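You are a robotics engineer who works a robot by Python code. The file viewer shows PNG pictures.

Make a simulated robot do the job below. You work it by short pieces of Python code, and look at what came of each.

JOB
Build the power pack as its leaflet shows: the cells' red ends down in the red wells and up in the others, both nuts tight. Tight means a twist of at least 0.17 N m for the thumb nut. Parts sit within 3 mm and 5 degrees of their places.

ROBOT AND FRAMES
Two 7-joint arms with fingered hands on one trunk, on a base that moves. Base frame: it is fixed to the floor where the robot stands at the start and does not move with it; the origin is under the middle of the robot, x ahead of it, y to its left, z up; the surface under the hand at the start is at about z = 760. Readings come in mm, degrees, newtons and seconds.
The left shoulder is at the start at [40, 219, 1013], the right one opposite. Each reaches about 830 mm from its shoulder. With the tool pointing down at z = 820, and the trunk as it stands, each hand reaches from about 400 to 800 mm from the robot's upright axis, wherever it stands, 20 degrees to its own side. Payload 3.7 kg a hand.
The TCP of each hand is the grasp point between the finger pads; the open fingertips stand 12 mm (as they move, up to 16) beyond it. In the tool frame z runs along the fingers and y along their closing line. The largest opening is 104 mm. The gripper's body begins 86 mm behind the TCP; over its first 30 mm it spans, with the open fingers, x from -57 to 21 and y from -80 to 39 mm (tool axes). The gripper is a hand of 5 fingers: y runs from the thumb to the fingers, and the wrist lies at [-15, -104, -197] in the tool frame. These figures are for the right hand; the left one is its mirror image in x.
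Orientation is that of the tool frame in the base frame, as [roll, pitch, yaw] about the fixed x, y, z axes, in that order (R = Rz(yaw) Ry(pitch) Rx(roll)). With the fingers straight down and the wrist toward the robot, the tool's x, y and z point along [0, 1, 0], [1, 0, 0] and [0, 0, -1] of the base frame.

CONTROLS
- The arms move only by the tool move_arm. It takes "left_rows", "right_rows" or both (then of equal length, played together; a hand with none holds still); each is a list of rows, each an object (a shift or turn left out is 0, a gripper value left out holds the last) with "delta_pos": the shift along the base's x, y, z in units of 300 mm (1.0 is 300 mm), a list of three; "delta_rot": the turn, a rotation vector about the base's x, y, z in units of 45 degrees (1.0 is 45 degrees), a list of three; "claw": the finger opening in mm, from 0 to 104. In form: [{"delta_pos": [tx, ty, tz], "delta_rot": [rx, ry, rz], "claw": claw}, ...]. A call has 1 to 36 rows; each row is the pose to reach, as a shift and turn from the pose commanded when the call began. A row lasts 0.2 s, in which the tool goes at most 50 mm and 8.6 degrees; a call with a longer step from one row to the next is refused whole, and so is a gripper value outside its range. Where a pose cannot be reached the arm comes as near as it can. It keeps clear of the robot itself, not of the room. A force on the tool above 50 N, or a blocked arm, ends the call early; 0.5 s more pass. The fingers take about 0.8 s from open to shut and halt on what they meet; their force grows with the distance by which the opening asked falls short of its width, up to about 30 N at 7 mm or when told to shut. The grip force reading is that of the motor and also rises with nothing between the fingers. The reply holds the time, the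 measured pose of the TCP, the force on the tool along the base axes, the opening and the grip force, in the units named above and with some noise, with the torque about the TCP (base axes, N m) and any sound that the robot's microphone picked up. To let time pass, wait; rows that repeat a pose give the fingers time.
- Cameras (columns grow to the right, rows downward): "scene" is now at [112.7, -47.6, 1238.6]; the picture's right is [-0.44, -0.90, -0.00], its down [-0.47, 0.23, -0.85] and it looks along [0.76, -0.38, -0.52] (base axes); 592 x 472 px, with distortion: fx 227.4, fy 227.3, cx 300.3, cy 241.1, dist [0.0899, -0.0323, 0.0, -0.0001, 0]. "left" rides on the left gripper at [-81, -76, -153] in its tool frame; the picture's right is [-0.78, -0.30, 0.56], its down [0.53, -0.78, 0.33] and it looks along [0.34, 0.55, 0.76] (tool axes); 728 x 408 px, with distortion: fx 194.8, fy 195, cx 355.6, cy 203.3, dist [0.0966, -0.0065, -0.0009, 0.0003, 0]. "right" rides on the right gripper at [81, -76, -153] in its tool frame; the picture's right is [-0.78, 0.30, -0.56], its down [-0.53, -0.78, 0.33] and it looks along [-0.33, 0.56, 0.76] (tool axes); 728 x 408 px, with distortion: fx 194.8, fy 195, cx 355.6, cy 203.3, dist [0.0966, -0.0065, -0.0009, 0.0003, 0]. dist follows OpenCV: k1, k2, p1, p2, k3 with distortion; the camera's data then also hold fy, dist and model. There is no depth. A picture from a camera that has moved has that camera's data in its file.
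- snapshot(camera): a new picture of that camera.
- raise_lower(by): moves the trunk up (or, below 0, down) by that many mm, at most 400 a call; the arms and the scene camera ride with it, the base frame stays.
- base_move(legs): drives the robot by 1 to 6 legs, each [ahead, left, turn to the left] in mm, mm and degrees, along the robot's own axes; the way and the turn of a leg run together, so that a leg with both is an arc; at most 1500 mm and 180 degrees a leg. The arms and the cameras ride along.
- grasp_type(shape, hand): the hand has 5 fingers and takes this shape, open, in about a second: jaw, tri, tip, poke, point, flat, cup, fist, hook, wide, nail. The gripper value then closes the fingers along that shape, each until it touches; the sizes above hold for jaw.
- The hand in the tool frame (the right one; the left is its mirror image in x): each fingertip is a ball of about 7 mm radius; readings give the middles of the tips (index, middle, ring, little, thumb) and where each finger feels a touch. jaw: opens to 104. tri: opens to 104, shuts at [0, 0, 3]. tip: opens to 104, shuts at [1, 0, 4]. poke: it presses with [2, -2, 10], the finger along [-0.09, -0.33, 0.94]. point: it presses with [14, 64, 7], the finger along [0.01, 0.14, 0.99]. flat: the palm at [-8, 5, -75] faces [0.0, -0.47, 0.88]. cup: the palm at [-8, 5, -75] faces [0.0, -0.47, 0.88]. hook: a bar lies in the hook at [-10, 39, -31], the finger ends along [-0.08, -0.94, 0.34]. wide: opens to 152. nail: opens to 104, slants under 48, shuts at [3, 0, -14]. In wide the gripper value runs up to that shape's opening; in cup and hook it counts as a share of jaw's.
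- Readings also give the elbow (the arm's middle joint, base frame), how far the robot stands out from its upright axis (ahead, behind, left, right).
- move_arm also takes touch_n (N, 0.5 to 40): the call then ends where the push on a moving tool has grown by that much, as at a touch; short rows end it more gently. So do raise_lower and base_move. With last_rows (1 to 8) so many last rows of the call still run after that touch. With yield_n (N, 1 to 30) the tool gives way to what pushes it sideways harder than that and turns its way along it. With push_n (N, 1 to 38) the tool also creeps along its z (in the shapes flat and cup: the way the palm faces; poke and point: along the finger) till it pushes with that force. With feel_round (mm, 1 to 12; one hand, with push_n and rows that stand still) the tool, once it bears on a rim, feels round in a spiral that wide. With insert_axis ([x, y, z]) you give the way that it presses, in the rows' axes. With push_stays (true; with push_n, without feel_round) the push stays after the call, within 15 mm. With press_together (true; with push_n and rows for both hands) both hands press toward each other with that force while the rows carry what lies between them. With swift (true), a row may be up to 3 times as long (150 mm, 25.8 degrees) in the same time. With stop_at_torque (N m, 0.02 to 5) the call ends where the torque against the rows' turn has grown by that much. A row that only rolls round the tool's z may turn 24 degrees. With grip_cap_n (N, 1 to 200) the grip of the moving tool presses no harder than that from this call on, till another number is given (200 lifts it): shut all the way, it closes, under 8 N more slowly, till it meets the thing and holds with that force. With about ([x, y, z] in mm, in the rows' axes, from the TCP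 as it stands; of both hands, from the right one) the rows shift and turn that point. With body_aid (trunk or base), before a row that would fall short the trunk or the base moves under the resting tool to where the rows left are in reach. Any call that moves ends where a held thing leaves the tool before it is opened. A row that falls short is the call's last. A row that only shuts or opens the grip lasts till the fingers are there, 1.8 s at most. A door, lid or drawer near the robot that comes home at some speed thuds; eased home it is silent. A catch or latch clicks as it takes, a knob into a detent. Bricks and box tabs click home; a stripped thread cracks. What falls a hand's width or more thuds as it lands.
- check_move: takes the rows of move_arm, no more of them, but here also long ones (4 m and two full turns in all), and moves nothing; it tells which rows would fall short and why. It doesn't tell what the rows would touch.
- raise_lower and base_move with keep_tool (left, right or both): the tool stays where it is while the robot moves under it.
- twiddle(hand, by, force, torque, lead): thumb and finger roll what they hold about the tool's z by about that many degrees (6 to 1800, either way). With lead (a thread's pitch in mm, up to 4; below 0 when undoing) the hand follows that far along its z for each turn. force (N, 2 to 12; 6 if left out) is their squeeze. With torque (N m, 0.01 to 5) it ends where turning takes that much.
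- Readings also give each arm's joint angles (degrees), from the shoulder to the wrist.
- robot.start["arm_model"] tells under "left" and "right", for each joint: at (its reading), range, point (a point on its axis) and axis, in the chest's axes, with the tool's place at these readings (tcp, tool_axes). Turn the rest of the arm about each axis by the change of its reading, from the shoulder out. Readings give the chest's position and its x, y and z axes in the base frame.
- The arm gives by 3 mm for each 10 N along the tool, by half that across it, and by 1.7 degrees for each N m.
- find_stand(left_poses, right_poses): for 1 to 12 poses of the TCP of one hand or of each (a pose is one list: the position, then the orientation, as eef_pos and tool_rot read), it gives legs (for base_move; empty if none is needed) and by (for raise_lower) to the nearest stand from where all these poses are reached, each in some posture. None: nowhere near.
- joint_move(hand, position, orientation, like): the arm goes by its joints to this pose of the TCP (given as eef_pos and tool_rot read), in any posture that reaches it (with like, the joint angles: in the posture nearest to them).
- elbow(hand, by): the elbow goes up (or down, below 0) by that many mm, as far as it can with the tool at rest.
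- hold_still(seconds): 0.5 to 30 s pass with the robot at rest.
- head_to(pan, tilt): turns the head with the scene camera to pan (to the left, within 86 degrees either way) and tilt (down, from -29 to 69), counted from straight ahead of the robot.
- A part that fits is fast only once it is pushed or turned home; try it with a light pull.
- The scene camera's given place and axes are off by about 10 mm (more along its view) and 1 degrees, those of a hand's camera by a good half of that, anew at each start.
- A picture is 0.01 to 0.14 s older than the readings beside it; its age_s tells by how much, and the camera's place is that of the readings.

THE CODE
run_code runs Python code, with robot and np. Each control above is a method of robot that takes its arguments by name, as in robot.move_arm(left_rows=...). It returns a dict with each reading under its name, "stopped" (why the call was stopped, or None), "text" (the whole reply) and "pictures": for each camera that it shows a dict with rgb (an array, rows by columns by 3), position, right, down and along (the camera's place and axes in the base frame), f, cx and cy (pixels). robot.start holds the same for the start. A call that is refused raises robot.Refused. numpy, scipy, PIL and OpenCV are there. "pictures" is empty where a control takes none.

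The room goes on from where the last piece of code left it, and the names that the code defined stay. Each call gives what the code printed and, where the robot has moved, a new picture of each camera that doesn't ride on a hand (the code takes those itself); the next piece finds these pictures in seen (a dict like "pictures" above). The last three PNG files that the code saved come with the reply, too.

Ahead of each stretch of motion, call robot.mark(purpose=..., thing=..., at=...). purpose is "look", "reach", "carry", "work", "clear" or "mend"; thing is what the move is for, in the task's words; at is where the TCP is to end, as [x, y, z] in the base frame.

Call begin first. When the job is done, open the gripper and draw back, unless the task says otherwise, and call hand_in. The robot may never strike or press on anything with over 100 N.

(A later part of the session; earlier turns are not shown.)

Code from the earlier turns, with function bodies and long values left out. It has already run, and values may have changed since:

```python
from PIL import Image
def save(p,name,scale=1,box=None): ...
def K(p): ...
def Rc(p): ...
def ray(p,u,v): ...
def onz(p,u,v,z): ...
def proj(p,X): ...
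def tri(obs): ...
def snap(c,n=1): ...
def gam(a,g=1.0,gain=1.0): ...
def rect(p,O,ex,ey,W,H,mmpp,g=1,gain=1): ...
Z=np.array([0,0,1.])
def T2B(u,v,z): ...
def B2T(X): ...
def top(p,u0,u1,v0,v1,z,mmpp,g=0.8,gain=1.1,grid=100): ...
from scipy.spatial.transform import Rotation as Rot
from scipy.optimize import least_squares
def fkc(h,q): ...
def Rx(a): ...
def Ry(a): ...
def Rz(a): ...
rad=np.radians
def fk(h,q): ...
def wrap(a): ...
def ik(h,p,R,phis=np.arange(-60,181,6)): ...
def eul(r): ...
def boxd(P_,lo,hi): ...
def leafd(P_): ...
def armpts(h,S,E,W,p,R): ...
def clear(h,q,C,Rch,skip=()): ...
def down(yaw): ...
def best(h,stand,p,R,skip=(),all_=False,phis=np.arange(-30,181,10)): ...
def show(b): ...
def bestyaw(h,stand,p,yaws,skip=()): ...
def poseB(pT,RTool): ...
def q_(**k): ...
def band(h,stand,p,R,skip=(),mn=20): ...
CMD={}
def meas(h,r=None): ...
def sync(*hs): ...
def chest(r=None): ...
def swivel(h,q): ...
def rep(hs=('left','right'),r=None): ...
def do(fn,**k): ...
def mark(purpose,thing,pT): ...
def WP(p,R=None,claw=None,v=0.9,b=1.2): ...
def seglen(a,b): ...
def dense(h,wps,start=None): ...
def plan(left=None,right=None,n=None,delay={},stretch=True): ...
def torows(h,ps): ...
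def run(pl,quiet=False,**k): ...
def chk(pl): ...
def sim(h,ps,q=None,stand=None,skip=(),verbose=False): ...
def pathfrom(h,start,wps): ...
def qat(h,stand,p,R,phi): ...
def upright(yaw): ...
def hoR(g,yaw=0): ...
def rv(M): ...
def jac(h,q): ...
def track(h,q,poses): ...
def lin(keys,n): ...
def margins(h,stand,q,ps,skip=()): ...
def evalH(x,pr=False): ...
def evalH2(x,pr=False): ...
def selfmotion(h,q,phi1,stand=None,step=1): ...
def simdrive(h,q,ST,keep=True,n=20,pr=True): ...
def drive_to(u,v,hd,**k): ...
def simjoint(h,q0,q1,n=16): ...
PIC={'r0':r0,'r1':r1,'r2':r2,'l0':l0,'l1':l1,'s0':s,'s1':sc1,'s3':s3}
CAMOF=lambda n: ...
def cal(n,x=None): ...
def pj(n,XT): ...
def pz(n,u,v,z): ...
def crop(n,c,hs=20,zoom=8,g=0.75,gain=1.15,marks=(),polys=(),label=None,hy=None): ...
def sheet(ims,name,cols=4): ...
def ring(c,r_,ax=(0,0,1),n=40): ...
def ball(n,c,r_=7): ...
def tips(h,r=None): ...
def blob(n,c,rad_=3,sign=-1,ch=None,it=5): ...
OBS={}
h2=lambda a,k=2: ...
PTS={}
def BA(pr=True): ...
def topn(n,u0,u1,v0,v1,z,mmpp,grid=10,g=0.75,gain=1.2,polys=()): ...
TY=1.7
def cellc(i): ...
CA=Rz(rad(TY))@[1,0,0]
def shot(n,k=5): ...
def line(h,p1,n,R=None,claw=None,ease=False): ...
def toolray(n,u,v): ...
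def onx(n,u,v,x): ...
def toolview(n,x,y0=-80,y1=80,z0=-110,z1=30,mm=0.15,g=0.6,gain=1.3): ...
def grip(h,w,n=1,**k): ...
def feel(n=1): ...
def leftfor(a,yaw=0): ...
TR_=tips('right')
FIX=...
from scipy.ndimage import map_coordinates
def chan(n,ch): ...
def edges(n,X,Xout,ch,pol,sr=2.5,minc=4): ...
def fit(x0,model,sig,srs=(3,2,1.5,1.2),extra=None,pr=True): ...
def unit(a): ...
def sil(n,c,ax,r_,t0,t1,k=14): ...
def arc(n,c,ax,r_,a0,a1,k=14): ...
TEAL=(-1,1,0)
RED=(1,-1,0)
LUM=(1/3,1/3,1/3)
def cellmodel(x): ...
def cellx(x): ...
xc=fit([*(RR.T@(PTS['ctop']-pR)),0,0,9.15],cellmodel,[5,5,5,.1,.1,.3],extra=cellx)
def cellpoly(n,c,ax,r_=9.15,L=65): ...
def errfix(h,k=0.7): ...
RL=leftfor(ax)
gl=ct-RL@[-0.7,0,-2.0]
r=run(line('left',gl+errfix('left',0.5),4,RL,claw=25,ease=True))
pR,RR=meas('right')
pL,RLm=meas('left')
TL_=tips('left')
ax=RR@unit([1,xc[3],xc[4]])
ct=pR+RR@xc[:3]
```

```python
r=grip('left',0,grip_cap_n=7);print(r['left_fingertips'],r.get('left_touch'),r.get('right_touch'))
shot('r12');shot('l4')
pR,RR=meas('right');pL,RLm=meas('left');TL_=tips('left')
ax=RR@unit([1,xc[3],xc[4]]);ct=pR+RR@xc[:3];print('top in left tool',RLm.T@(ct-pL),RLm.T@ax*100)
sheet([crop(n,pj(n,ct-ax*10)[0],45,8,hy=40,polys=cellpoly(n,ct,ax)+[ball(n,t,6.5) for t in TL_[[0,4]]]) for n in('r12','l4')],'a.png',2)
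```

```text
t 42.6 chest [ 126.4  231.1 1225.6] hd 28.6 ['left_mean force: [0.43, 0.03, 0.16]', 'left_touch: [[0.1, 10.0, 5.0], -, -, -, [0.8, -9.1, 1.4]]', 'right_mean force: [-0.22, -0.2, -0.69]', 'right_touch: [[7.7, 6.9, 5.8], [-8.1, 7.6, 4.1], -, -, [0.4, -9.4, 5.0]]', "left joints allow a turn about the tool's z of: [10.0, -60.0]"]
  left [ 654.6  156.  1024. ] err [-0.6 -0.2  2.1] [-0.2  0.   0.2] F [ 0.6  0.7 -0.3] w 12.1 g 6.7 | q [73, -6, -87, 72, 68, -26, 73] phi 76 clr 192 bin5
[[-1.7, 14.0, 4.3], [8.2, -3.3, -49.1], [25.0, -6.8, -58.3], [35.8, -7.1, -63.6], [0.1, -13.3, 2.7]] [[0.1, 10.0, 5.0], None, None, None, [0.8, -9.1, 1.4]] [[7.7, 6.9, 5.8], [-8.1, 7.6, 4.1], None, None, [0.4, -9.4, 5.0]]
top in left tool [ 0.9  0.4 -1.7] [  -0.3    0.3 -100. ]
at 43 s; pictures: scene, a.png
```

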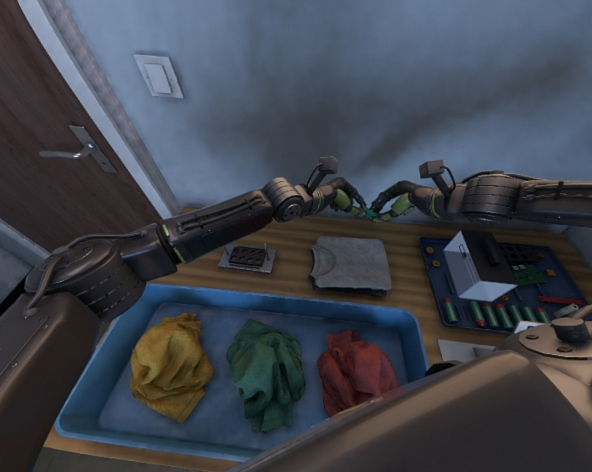

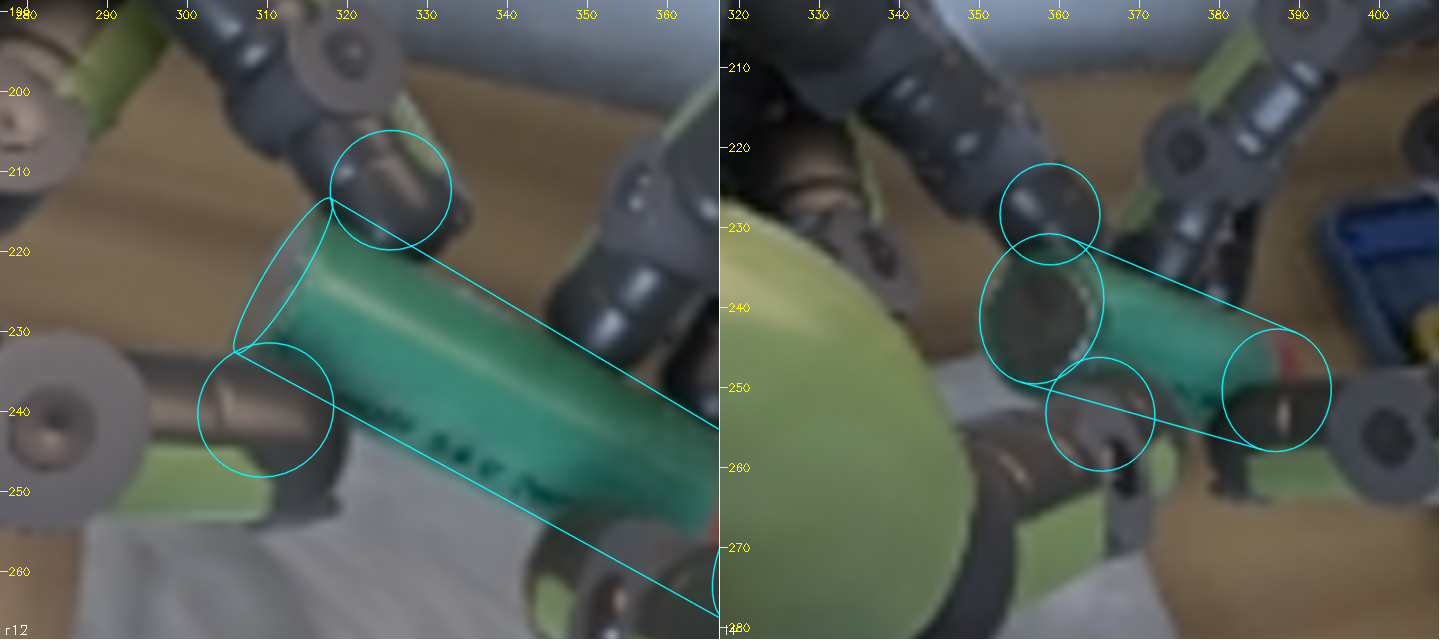

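```python
mark('carry','cell 1 of 4, red end down',(650,515,860))
r=grip('right',26);print(r.get('left_touch'),r['left_fingertips'],r['left_width'])
shot('r13');shot('l5')
pR,RR=meas('right');pL,RLm=meas('left');TL_=tips('left')
ax=RR@unit([1,xc[3],xc[4]]);ct=pR+RR@xc[:3]
sheet([crop(n,pj(n,ct-ax*25)[0],45,8,hy=40,polys=cellpoly(n,ct,ax)) for n in('r13','l5')],'a.png',2)
```

```text
t 44.1 chest [ 126.4  231.1 1225.6] hd 28.6 ['left_mean force: [0.03, 0.23, 0.13]', 'left_touch: [[0.5, 8.9, 3.7], -, -, -, [2.0, -9.1, 2.5]]', 'right_mean force: [-0.18, -0.15, -0.05]', "right joints allow a turn about the tool's z of: [120.0, -360.0]"]
  right [ 658.2  119.6 1004.8] err [-1.8 -0.4 -0.2] [ 0.4 -0.  -0.2] F [ 0.2 -0.1  0. ] w 23.9 g 0.1 | q [29, 103, -52, 128, 42, -24, 105] phi 112 clr 95 shelf5
[[0.5, 8.9, 3.7], None, None, None, [2.0, -9.1, 2.5]] [[-1.7, 14.0, 4.3], [7.3, -2.7, -59.2], [24.8, -5.3, -64.3], [37.0, -6.2, -70.2], [0.1, -13.3, 2.7]] 14.1
at 44 s; pictures: scene, a.png
```

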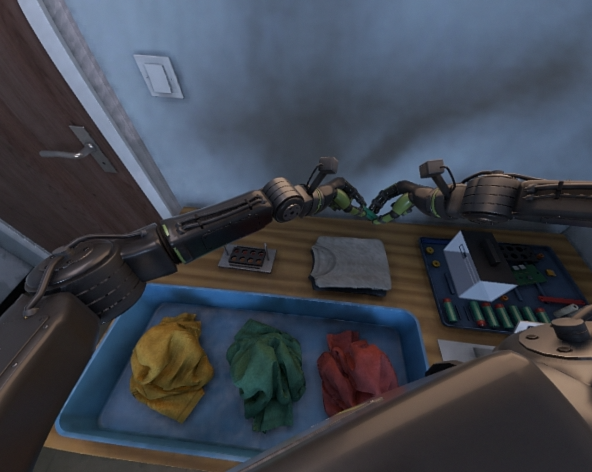

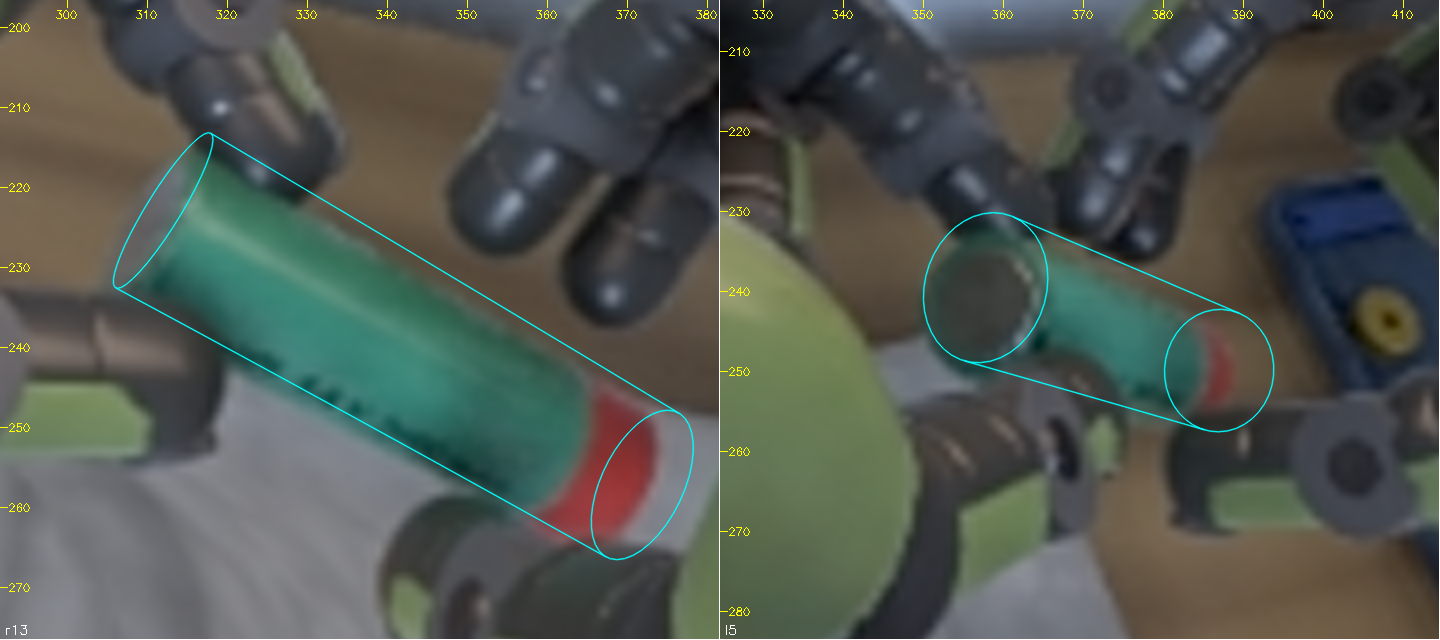

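```python
def cellmod(h,pics,redtop,x,L=65,band=12,r_=9.1,rng_={}):
    out=[]
    for n in pics:
        p,R=meas(h,PIC[n]['read'])
        if h=='left': ax=R@unit([-x[3],-x[4],-1])
        else: ax=R@unit([1,x[3],x[4]])
        c=p+R@x[:3];t0,t1=rng_.get(n[0],(-50,-16))
        out+=[(n,X,Xo,TEAL,1,12) for X,Xo in sil(n,c,ax,r_,t0,t1)]
        if not redtop:
            out.append((n,*arc(n,c,ax,r_-0.3,110,250),TEAL,1,8))
            X,Xo=arc(n,c-ax*(L-band),ax,r_,-55,55);out.append((n,X,X-ax,TEAL,1,20))
            X,Xo=arc(n,c-ax*(L-0.3),ax,r_-0.1,-55,55);out.append((n,X,X-ax,RED,1,10))
        else:
            out.append((n,*arc(n,c,ax,r_-0.3,110,250),RED,1,10))
            X,Xo=arc(n,c-ax*band,ax,r_,-55,55);out.append((n,X,X-ax,RED,1,20))
            X,Xo=arc(n,c-ax*(L-0.3),ax,r_-0.1,-55,55);out.append((n,X,X-ax,TEAL,1,10))
    return out
def cellpose(h,x,r=None):
    p,R=meas(h,r);return p+R@x[:3],R@(unit([-x[3],-x[4],-1]) if h=='left' else unit([1,x[3],x[4]]))
y=fit([1.5,-0.5,-1.5,0.03,0,64,11.5],lambda x:cellmod('left',['r13','l5'],False,x,x[5],x[6]),[2,1,3,.1,.1,2,2],srs=(4,2.5,1.5,1.2))
xl=y[:5];ct,ax=cellpose('left',xl)
sheet([crop(n,pj(n,ct-ax*25)[0],45,8,hy=40,polys=cellpoly(n,ct,ax,9.1,y[5])) for n in('r13','l5')],'a.png',2)
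Image.fromarray(toolview('l5',0)).save('b.png')
def basepts(b,X): # b: u,v,yaw
    X=np.atleast_2d(np.array(X,float));return X@Rz(rad(b[2])).T+[b[0],b[1],0]
BP=dict(pu=14.8,pv=13.75,rw=10.0,zb=782,bu=29.2,bv=55.5,zp=772,PU=45,PV=86.5,post=69,zt=862)
def rectX(hu,hv,z,k=10,m=0.85):
    t=np.linspace(-m,m,k);o=[]
    for sg in (1,-1):
        X=np.c_[np.full(k,sg*hu),t*hv,np.full(k,z)];o.append((X,X+[sg,0,0]))
        X=np.c_[t*hu,np.full(k,sg*hv),np.full(k,z)];o.append((X,X+[0,sg,0]))
    return o   # back, left, front, right
def wellc(b,row,i,z=None): return basepts(b,[BP['pu']*(1 if row=='back' else -1),BP['pv']*(3-2*i),BP['zb'] if z is None else z])[0]
def basepoly(b):
    o=[ring(wellc(b,r_,i),BP['rw']) for r_ in('back','front') for i in range(4)]
    for hu,hv,z in ((BP['bu'],BP['bv'],BP['zb']),(BP['PU'],BP['PV'],BP['zp'])): o.append(basepts(b,[[hu,hv,z],[hu,-hv,z],[-hu,-hv,z],[-hu,hv,z],[hu,hv,z]]))
    for sg in(1,-1): o.append(basepts(b,[[0,sg*BP['post'],BP['zp']],[0,sg*BP['post'],BP['zt']]]))
    return o
B0=np.array([635.3,480,-0.7])
sheet([topn(n,580,700,380,590,782,0.2,20,polys=basepoly(B0)) for n in('l1','r10')],'c.png',1)
```

```text
fit [1.69, -1.13, -1.95, 0.09, 0.05, 64.64, 10.39] sd [0.44, 0.36, 0.36, 0.01, 0.01, 0.46, 0.25] n 98 med 0.06
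at 44 s; pictures: a.png, b.png, c.png
```

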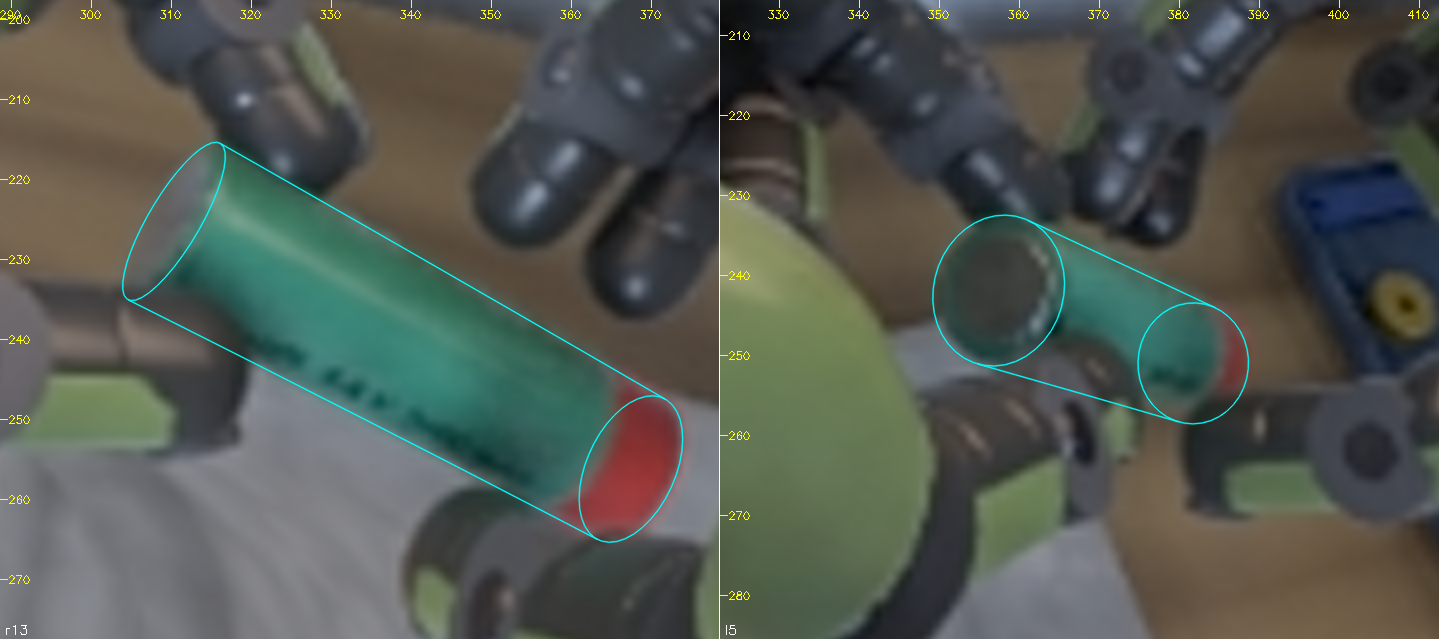

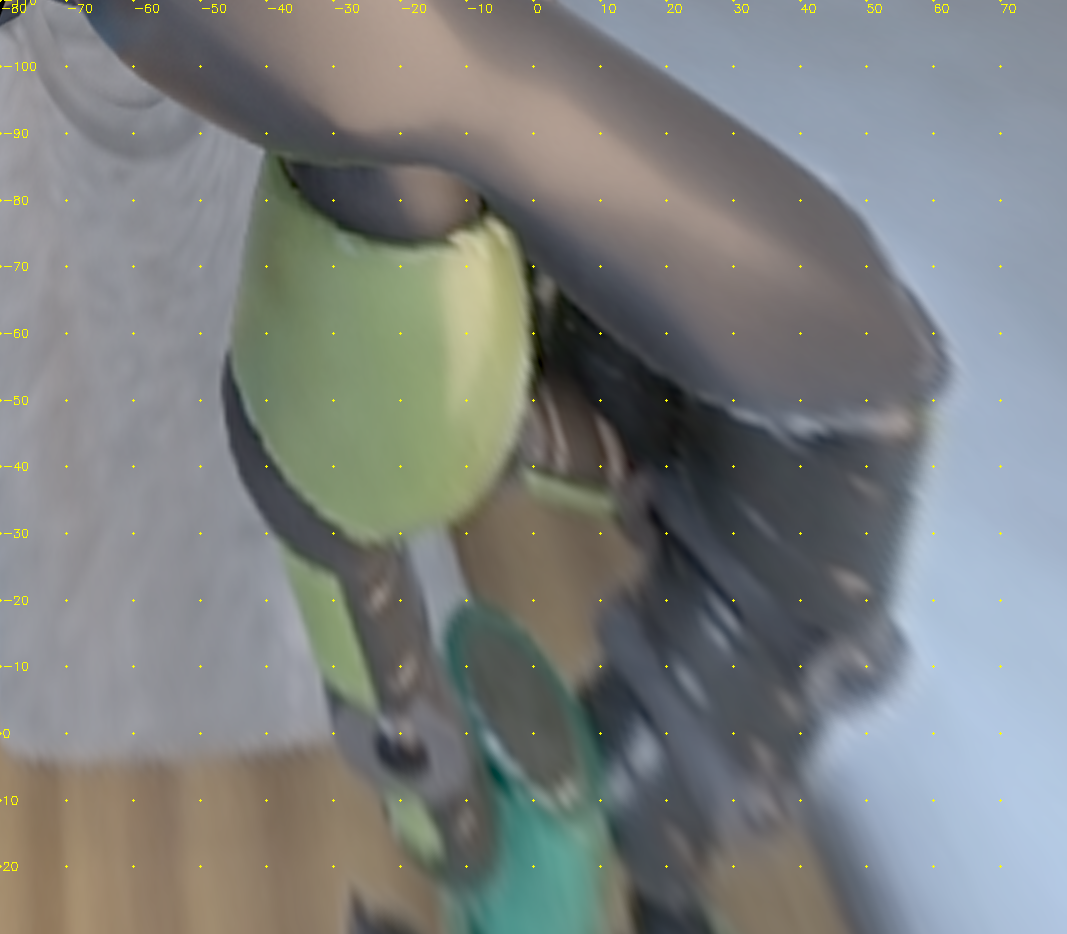

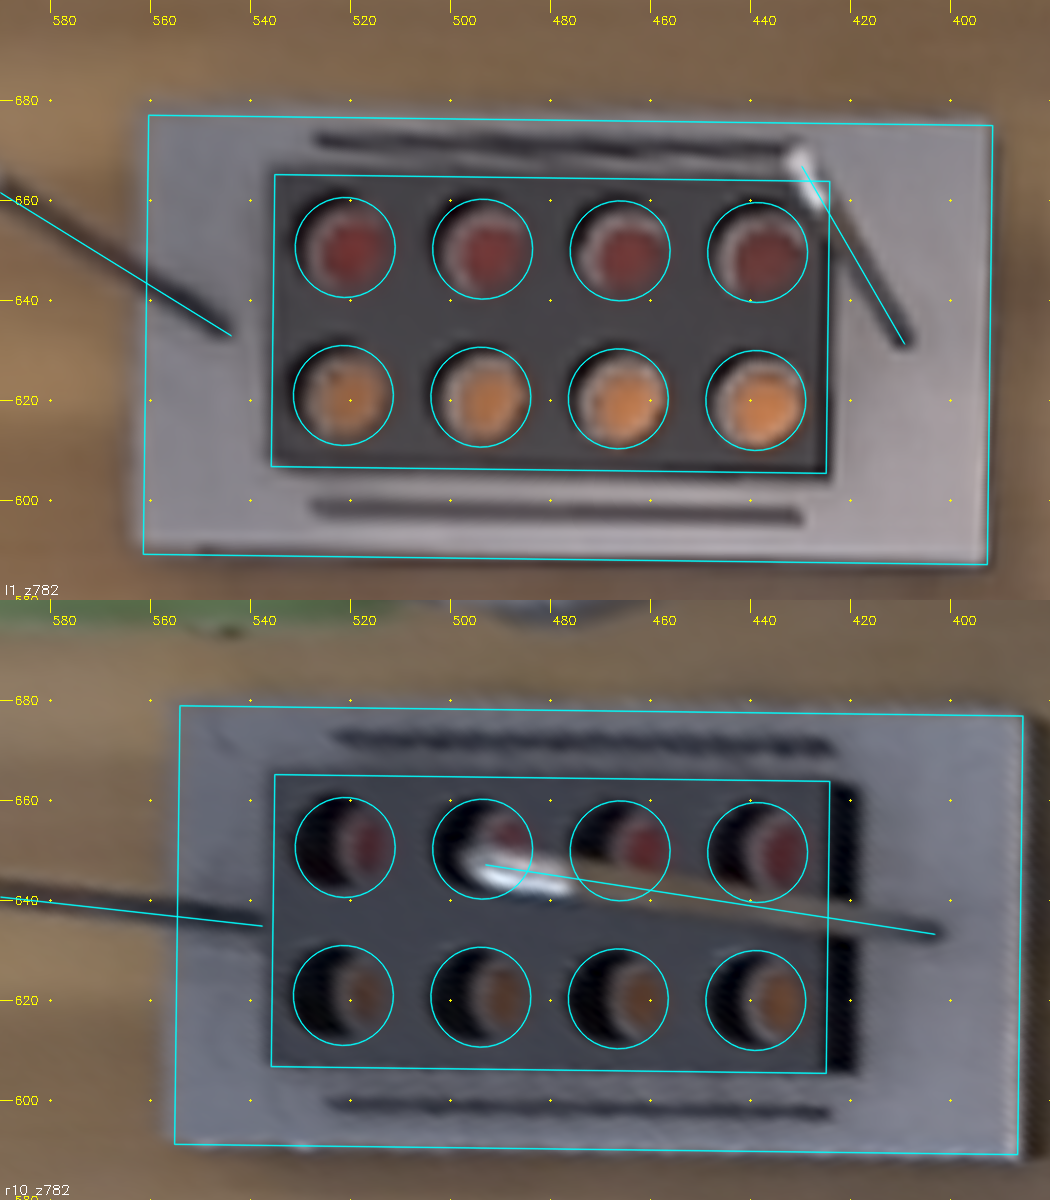

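```python
def Rplace(xl,yaw,k=1.0):
    """left tool orientation that makes the held cell upright"""
    a=unit([-xl[3]*k,-xl[4]*k,-1]);R=down(yaw);w=np.cross(R@a,[0,0,1.]);return Rot.from_rotvec(w/max(np.linalg.norm(w),1e-9)*np.arcsin(np.linalg.norm(w))).as_matrix()@R
def botT(xl,L=65): return xl[:3]+unit([xl[3],xl[4],1])*L
def cellc(i): return np.array([543+1.0*(i-1),-133-33.95*(i-1),772.5])
def Rpickf(yaw=TY,tilt=2): return Rz(rad(yaw))@Ry(rad(tilt))@Rx(rad(-7))@down(-90)
def leg_out(xl,w,yaw,nexti,tilt=2):
    R=Rplace(xl,yaw);pre=w+[0,0,14]-R@botT(xl);pL,RL=CMD['left'];pR,RR=CMD['right'];a=-RL[:,2]
    left=[WP(pL+a*45-[0,0,5],v=0.6),WP(pre+[0,-15,125],R,v=0.8,b=2),WP(pre+[0,0,50],R,v=0.6),WP(pre,R,v=0.4)]
    if nexti is None: return left,None
    Rq=Rpickf(tilt=tilt);c=cellc(nexti)-CA*10;pq=c+[0,0,42]
    right=[WP(pR-RR[:,2]*30,v=0.6),WP((660,min(-30,c[1]+170),975),Rz(rad(-45))@Rx(rad(10))@down(0)),WP(pq+[3,12,115],Rq),WP(pq,Rq,22.5,v=0.6)]
    return left,right
w=wellc(B0,'back',0)
L_,R_=leg_out(xl,w,0,3)
pl=plan(left=L_,right=R_,stretch=False,delay={'left':1});sim('left',pl['left']);sim('right',pl['right'])
print([ (p+R@botT(xl)).round().tolist() for p,R,c in pl['left']])
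```

```text
sim left 18 rows: clr 129 bin14 @15 lim 16@0 err 0.0 dq 4 end [78, 14, -103, 63, 73, -38, 33] phi 98
 sim right 18 rows: clr 33 cover15 @17 lim 11@4 err 0.1 dq 8 end [15, 95, -70, 114, 45, -80, 160] phi 134
[[658.0, 109.0, 980.0], [658.0, 119.0, 986.0], [657.0, 147.0, 994.0], [657.0, 188.0, 989.0], [656.0, 231.0, 978.0], [655.0, 273.0, 967.0], [654.0, 316.0, 957.0], [653.0, 360.0, 948.0], [653.0, 403.0, 939.0], [652.0, 447.0, 931.0], [651.0, 489.0, 919.0], [651.0, 512.0, 889.0], [651.0, 517.0, 861.0], [651.0, 520.0, 833.0], [651.0, 521.0, 807.0], [651.0, 521.0, 796.0], [651.0, 521.0, 796.0], [651.0, 521.0, 796.0]]
at 44 s; pictures: none, as the robot has not moved
```

```python
mark('carry','cell 1 of 4 to its red well',pl['left'][-1][0])
r=run(pl);print(r.get('left_touch'))
shot('l6');shot('r14');shot('s6')
def wellmod(n,b,skip=(),dz=0):
    out=[]
    for r_ in('back','front'):
        for i in range(4):
            if (r_,i) in skip: continue
            c=wellc(b,r_,i)+[0,0,dz];X,Xo=arc(n,c,Z,BP['rw'],115,245,10);out.append((n,X,Xo,LUM,-1,5))
    return out
def touchx(h,n):
    t=[x for x in PIC[n]['read'].get(h+'_touch',[]) if x];return np.mean(t,0) if t else None
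xl=fit(xl,lambda x:cellmod('left',['l6'],False,x),[0.6,0.6,0.5,.1,.1],srs=(4,2.5,1.5,1.2))
ct,ax=cellpose('left',xl);print('bottom',ct-ax*65,'axis',ax*100)
sheet([crop('l6',pj('l6',ct-ax*65)[0]+[25,0],90,7,hy=55,polys=cellpoly('l6',ct,ax)+[pj('l6',P_) for P_ in basepoly(B0)])],'a.png',1)
sheet([crop('l6',pj('l6',ct-ax*65)[0]+[25,0],90,7,hy=55)],'b.png',1)
sheet([topn('r14',490,610,-280,-110,773,0.15,10)],'c.png',1)
```

```text
t 48.7 chest [ 125.6  232.  1226.9] hd 28.6 ['left_touch: [[1.3, 8.9, 3.7], -, -, -, [1.0, -7.6, 2.6]]', "left joints allow a turn about the tool's z of: [50.0, -80.0]", "right joints allow a turn about the tool's z of: [30.0, -110.0]"]
  left [650.6 520.4 859.9] err [-1.   1.2  0.7] [-0.1 -0.2 -0.1] F [-1.1 -0.6 -0.9] w 12.7 g 3.0 | q [78, 15, -102, 64, 72, -39, 32] phi 97 clr 128 bin14
  right [ 534.1 -202.8  816.6] err [-0.9 -1.6  2.1] [ 0.1 -0.2  0.3] F [ 0.2  0.1 -0.2] w 21.9 g 0.1 | q [16, 95, -72, 114, 45, -78, 160] phi 135 clr 36 cover15
[[1.3, 8.9, 3.7], None, None, None, [1.0, -7.6, 2.6]]
fit [1.94, -1.4, -1.88, 0.17, 0.04] sd [0.37, 0.42, 0.46, 0.01, 0.01] n 45 med 0.08
bottom [648.9 527.1 796.8] axis [ 0.6 -7.1 99.7]
at 49 s; pictures: scene, a.png, b.png, c.png
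```

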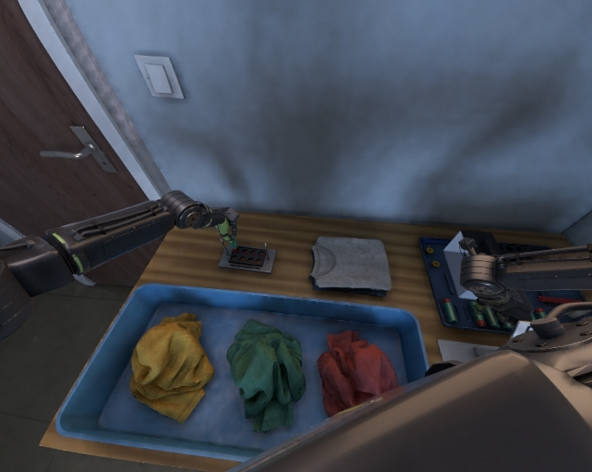

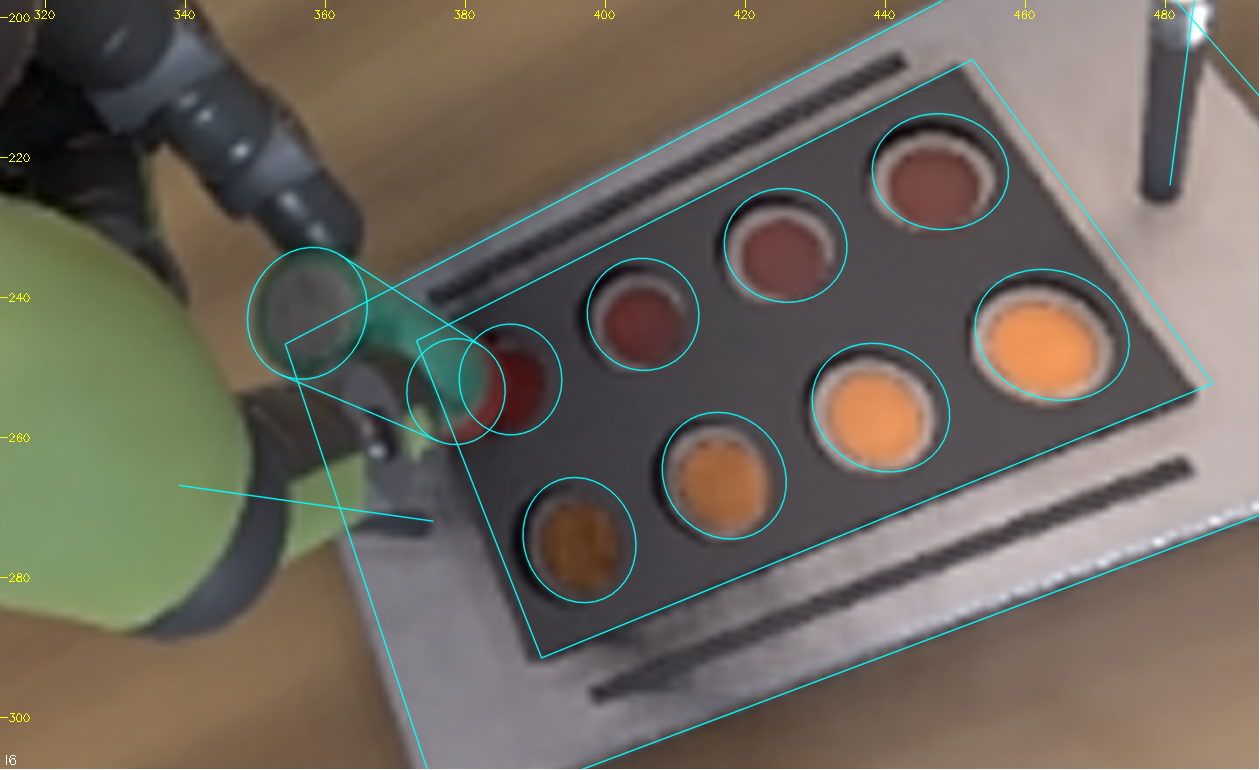

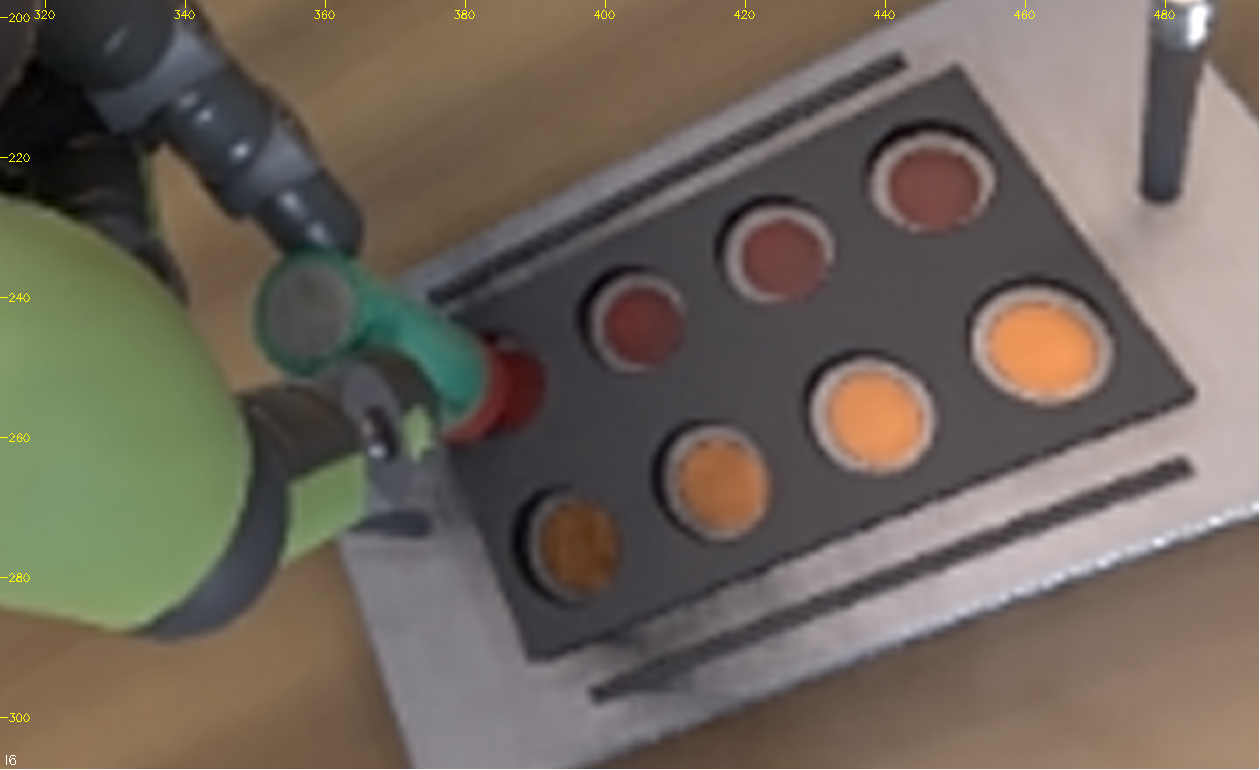

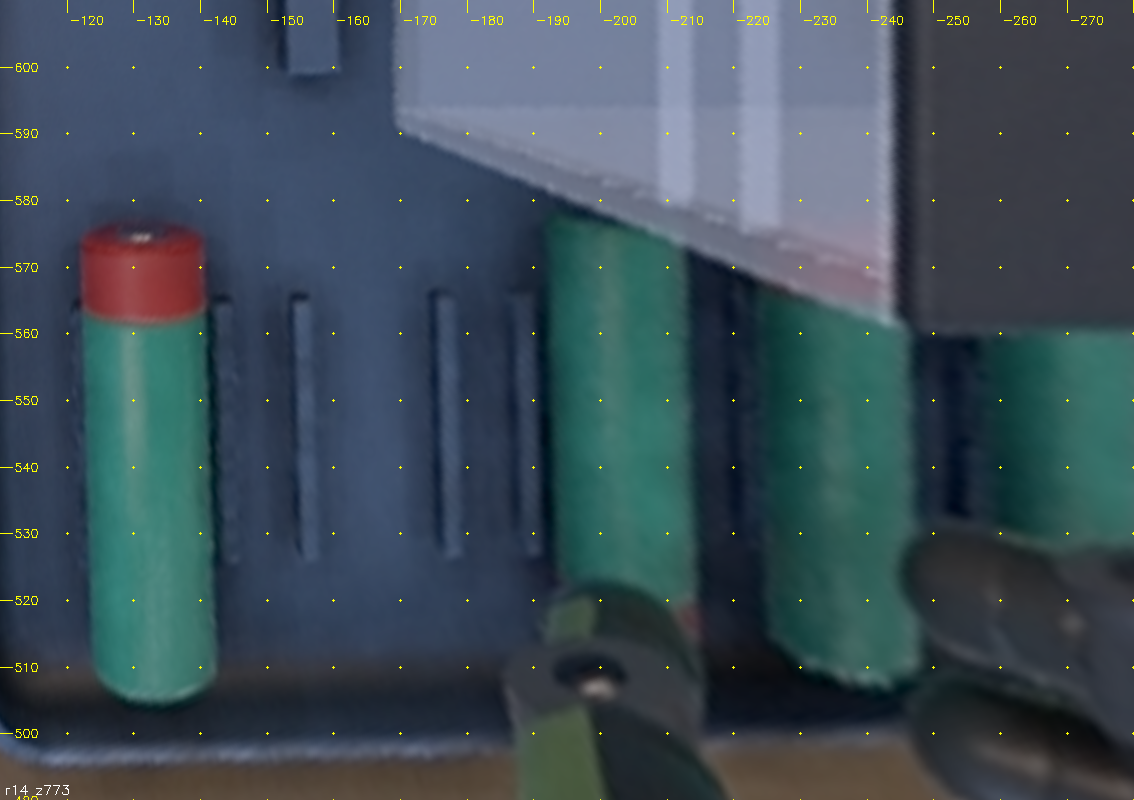

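```python
def blockmod(n,x,sides=(0,2,3),skip=()):
    b=x[:3];zb,pu,pv,rw,bu,bv=x[3:9];out=[]
    for sg,r_ in((1,'back'),(-1,'front')):
        for i in range(4):
            if (r_,i) in skip: continue
            c=basepts(b,[sg*pu,pv*(3-2*i),zb])[0]
            out.append((n,*arc(n,c,Z,rw,130,230,8),LUM,-1,8))
            if n[0]=='l' and n!='l1' and r_=='front': out.append((n,*arc(n,c,Z,rw,-50,50,8),LUM,1,15))
    E=rectX(bu,bv,zb)
    for k in sides: out.append((n,basepts(b,E[k][0]),basepts(b,E[k][1]),LUM,-1,10))
    return out
xb0=[635.3,480,-0.7,782,14.8,13.75,10,29.2,55.5];sg_=[3,3,1,4,.5,.5,.5,1,1]
xb=fit(xb0,lambda x:blockmod('l6',x,(0,3),[('back',0)])+blockmod('l1',x,(0,1))+blockmod('r10',x,(0,1),[('back',1),('back',2)])+blockmod('r1',x,(0,1),[('back',3)]),sg_,srs=(2.5,2,1.5))
xb6=fit(xb,lambda x:blockmod('l6',x,(0,2,3),[('back',0)]),[3,3,1,.3,.1,.1,.5,.5,.5],srs=(2,1.5,1))
xb6f=fit(xb,lambda x:blockmod('l6',x,(0,2,3),[('back',0)]),[3,3,1,4,.5,.5,.5,1,1],srs=(2,1.5,1))
def setB(x):
    global B0
    B0=np.array(x[:3]);BP.update(zb=x[3],pu=x[4],pv=x[5],rw=x[6],bu=x[7],bv=x[8])
setB(xb6)
sheet([crop('l6',pj('l6',ct-ax*65)[0]+[35,0],70,9,hy=55,polys=[pj('l6',P_) for P_ in basepoly(B0)[:9]])],'a.png',1)
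print(wellc(B0,'back',0))
```

```text
fit [636.04, 482.3, -0.95, 780.61, 14.94, 14.0, 9.74, 30.0, 55.83] sd [0.1, 0.12, 0.14, 0.22, 0.1, 0.04, 0.07, 0.21, 0.18] n 310 med 0.13
fit [635.73, 482.46, -0.72, 780.61, 14.86, 14.01, 9.75, 30.68, 55.98] sd [0.12, 0.13, 0.15, 0.29, 0.09, 0.05, 0.07, 0.19, 0.18] n 109 med 0.12
fit [635.6, 482.43, -0.7, 781.06, 14.8, 13.99, 9.74, 30.56, 55.91] sd [0.57, 0.31, 0.14, 2.59, 0.17, 0.15, 0.13, 0.36, 0.59] n 109 med 0.12
[651.1 524.3 780.6]
at 49 s; pictures: a.png
```

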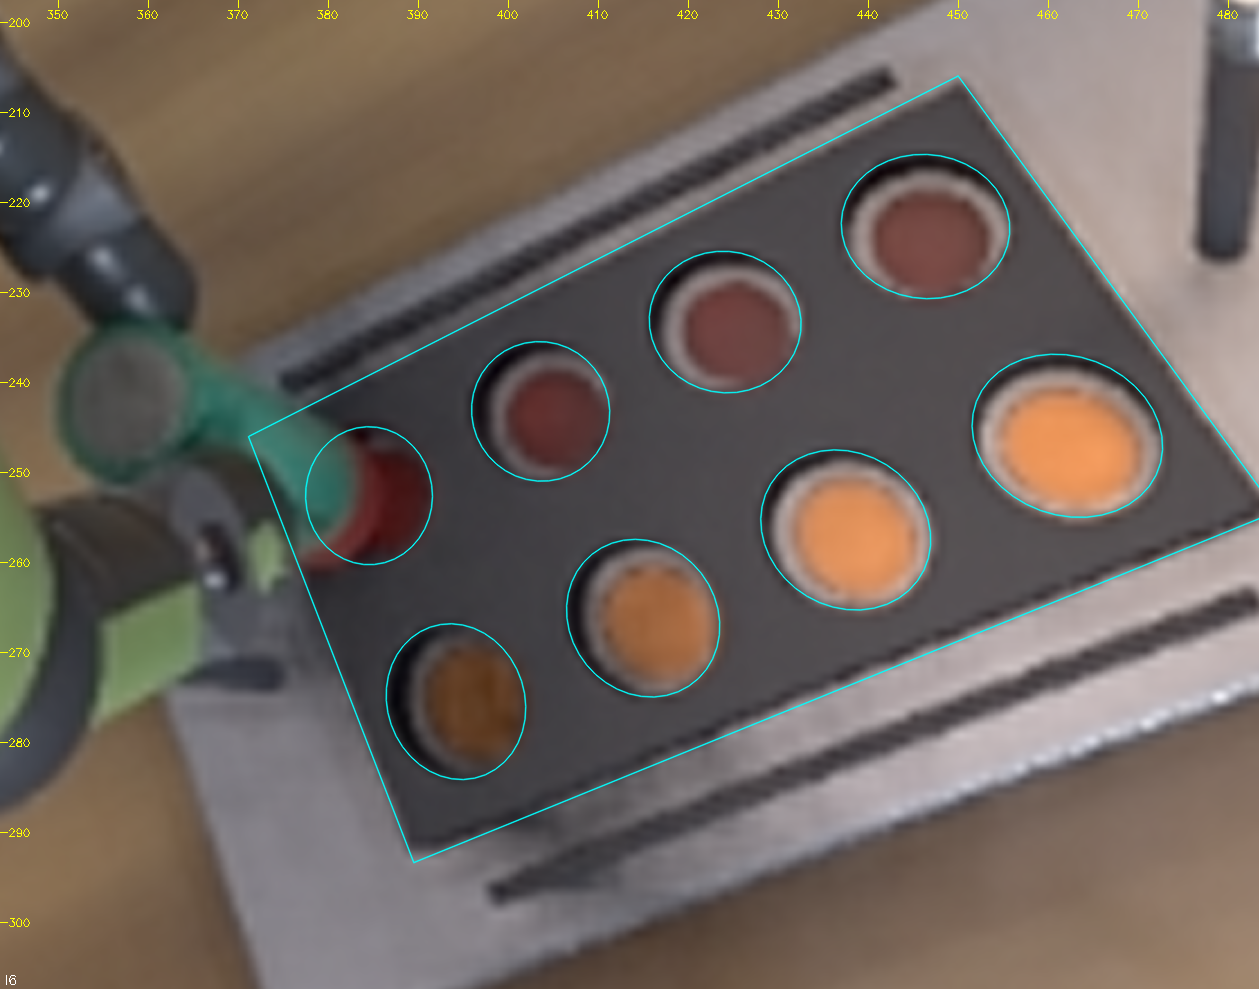

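```python
def goto_bot(xl,w,yaw,n=3,k=1.0,**kw):
    R=Rplace(xl,yaw);pm,Rm=meas('left');pc,Rc_=CMD['left']
    e=(pm+Rm@botT(xl))-(pc+Rc_@botT(xl))
    return run(line('left',w-R@botT(xl)-k*e,n,R,ease=True),**kw)
w=wellc(B0,'back',0)
r=goto_bot(xl,w+[0,0,3.5],0)
def lookcell(n,xl,redtop,row,i,skip,show=True):
    shot(n)
    x=fit(xl,lambda x:cellmod('left',[n],redtop,x),[0.5,0.5,0.4,.1,.1],srs=(3,2,1.2))
    y=fit(xb6,lambda x:blockmod(n,x,(),skip),[2,2,.3,.05,.05,.05,.1,.5,.5],srs=(2,1.5,1))
    ct,ax=cellpose('left',x);w=wellc(y[:3],row,i);print('bottom-well',ct-ax*65-w,'axis',ax*100)
    if show: sheet([crop(n,pj(n,ct-ax*65)[0]+[10,0],50,12,hy=35,polys=cellpoly(n,ct,ax)+[pj(n,P_) for P_ in basepoly(y[:3])[:8]])],'a.png',1)
    return x,w
xl,w=lookcell('l7',xl,False,'back',0,[('back',0)])
```

```text
t 49.8 chest [ 125.5  232.1 1226.9] hd 28.6 ['left_touch: [[1.6, 9.5, 3.7], -, -, -, [1.3, -8.7, 2.0]]', "left joints allow a turn about the tool's z of: [0.0, -80.0]"]
  left [652.  521.5 848.6] err [-1.2  0.4  1.8] [-0.1 -0.2 -0.1] F [ 0.1  0.4 -0.9] w 12.6 g 3.3 | q [75, 15, -99, 61, 77, -36, 26] phi 94 clr 121 bin14
fit [2.47, -1.83, -1.83, 0.17, 0.04] sd [0.46, 0.48, 0.41, 0.01, 0.01] n 51 med 0.12
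fit [634.87, 482.32, -0.83, 780.61, 14.87, 14.02, 9.74, 30.68, 55.98] sd [0.09, 0.12, 0.16, 0.05, 0.05, 0.04, 0.05, 0.5, 0.5] n 82 med 0.1
bottom-well [-0.4 -0.1  4.5] axis [  0.4   0.2 100. ]
at 50 s; pictures: scene, a.png
```

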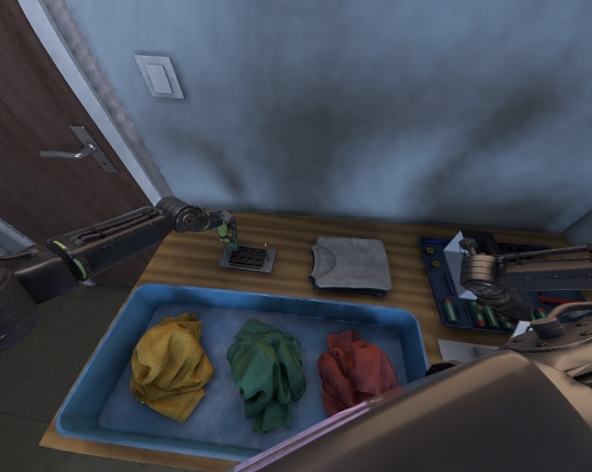

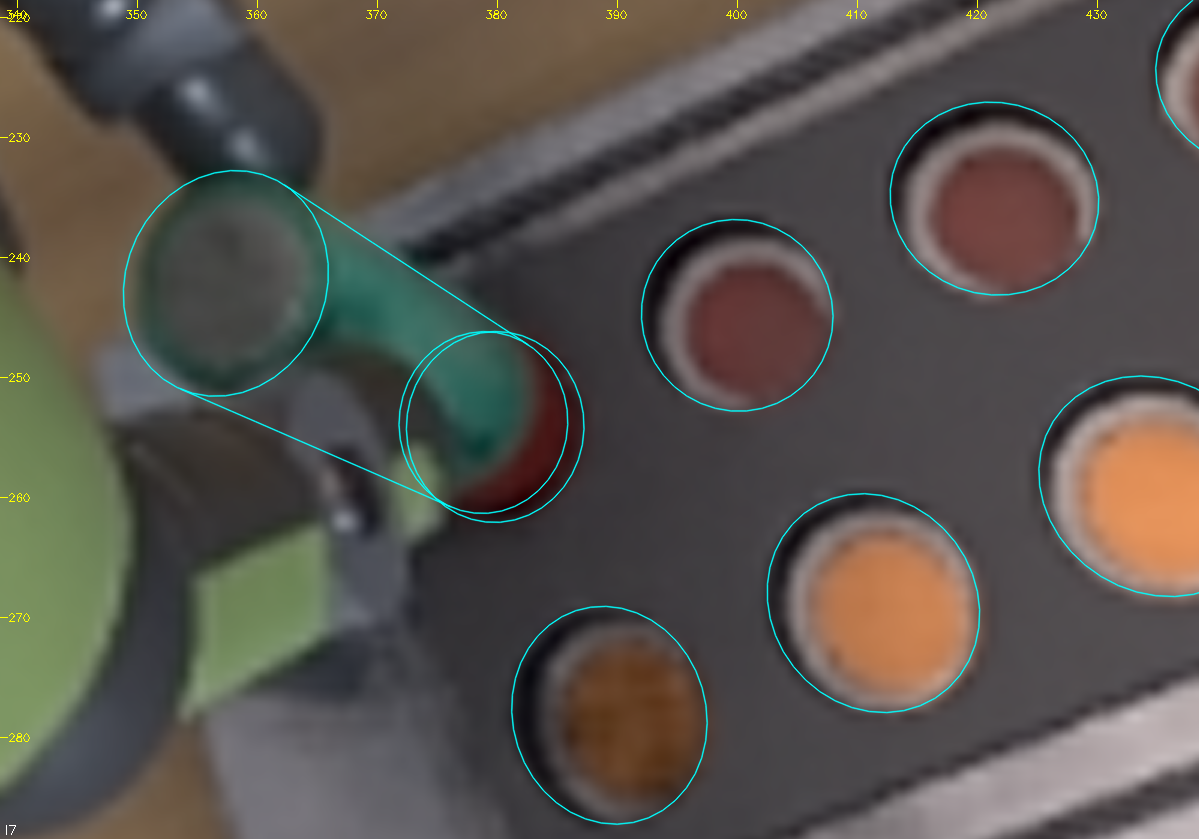

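```python
mark('carry','cell 1 of 4 into its red well',CMD['left'][0]-[0,0,14])
z0=meas('left')[0][2]
r=run(line('left',CMD['left'][0]+[0.4,0.1,-17],6),touch_n=2.0);print('went',z0-meas('left')[0][2],r.get('left_touch'))
xl2,w2=lookcell('l8',xl,False,'back',0,[('back',0)])
```

```text
STOPPED: stopped in row 6 (left hand): the force on the tool changed by as much as was asked; the commanded pose now lies on the row's line, as far along as the tool got
t 51.8 chest [ 125.4  232.  1226.9] hd 28.6 ['left_touch: [[0.6, 8.8, 3.7], -, -, -, [0.9, -8.2, 3.7]]', "left joints allow a turn about the tool's z of: [0.0, -80.0]", "stopped in row 6 (left hand): the force on the tool changed by as much as was asked; the commanded pose now lies on the row's line, as far along as the tool got"]
  left [651.6 522.4 833.5] err [0. 0. 0.] [0. 0. 0.] F [ 0.1 -0.2 -0.4] w 12.1 g 4.2 | q [73, 14, -99, 59, 77, -35, 25] phi 94 clr 114 bin14
went 15.100000000000023 [[0.6, 8.8, 3.7], None, None, None, [0.9, -8.2, 3.7]]
fit [1.25, -0.76, -1.83, 0.14, 0.06] sd [0.92, 0.75, 0.4, 0.07, 0.09] n 17 med 0.04
fit [635.62, 481.47, -0.71, 780.61, 14.88, 14.01, 9.74, 30.68, 55.98] sd [0.09, 0.11, 0.15, 0.05, 0.06, 0.04, 0.05, 0.5, 0.5] n 80 med 0.11
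bottom-well [  0.8  -1.3 -10.4] axis [-1.4  2.9 99.9]
at 52 s; pictures: scene, a.png
```

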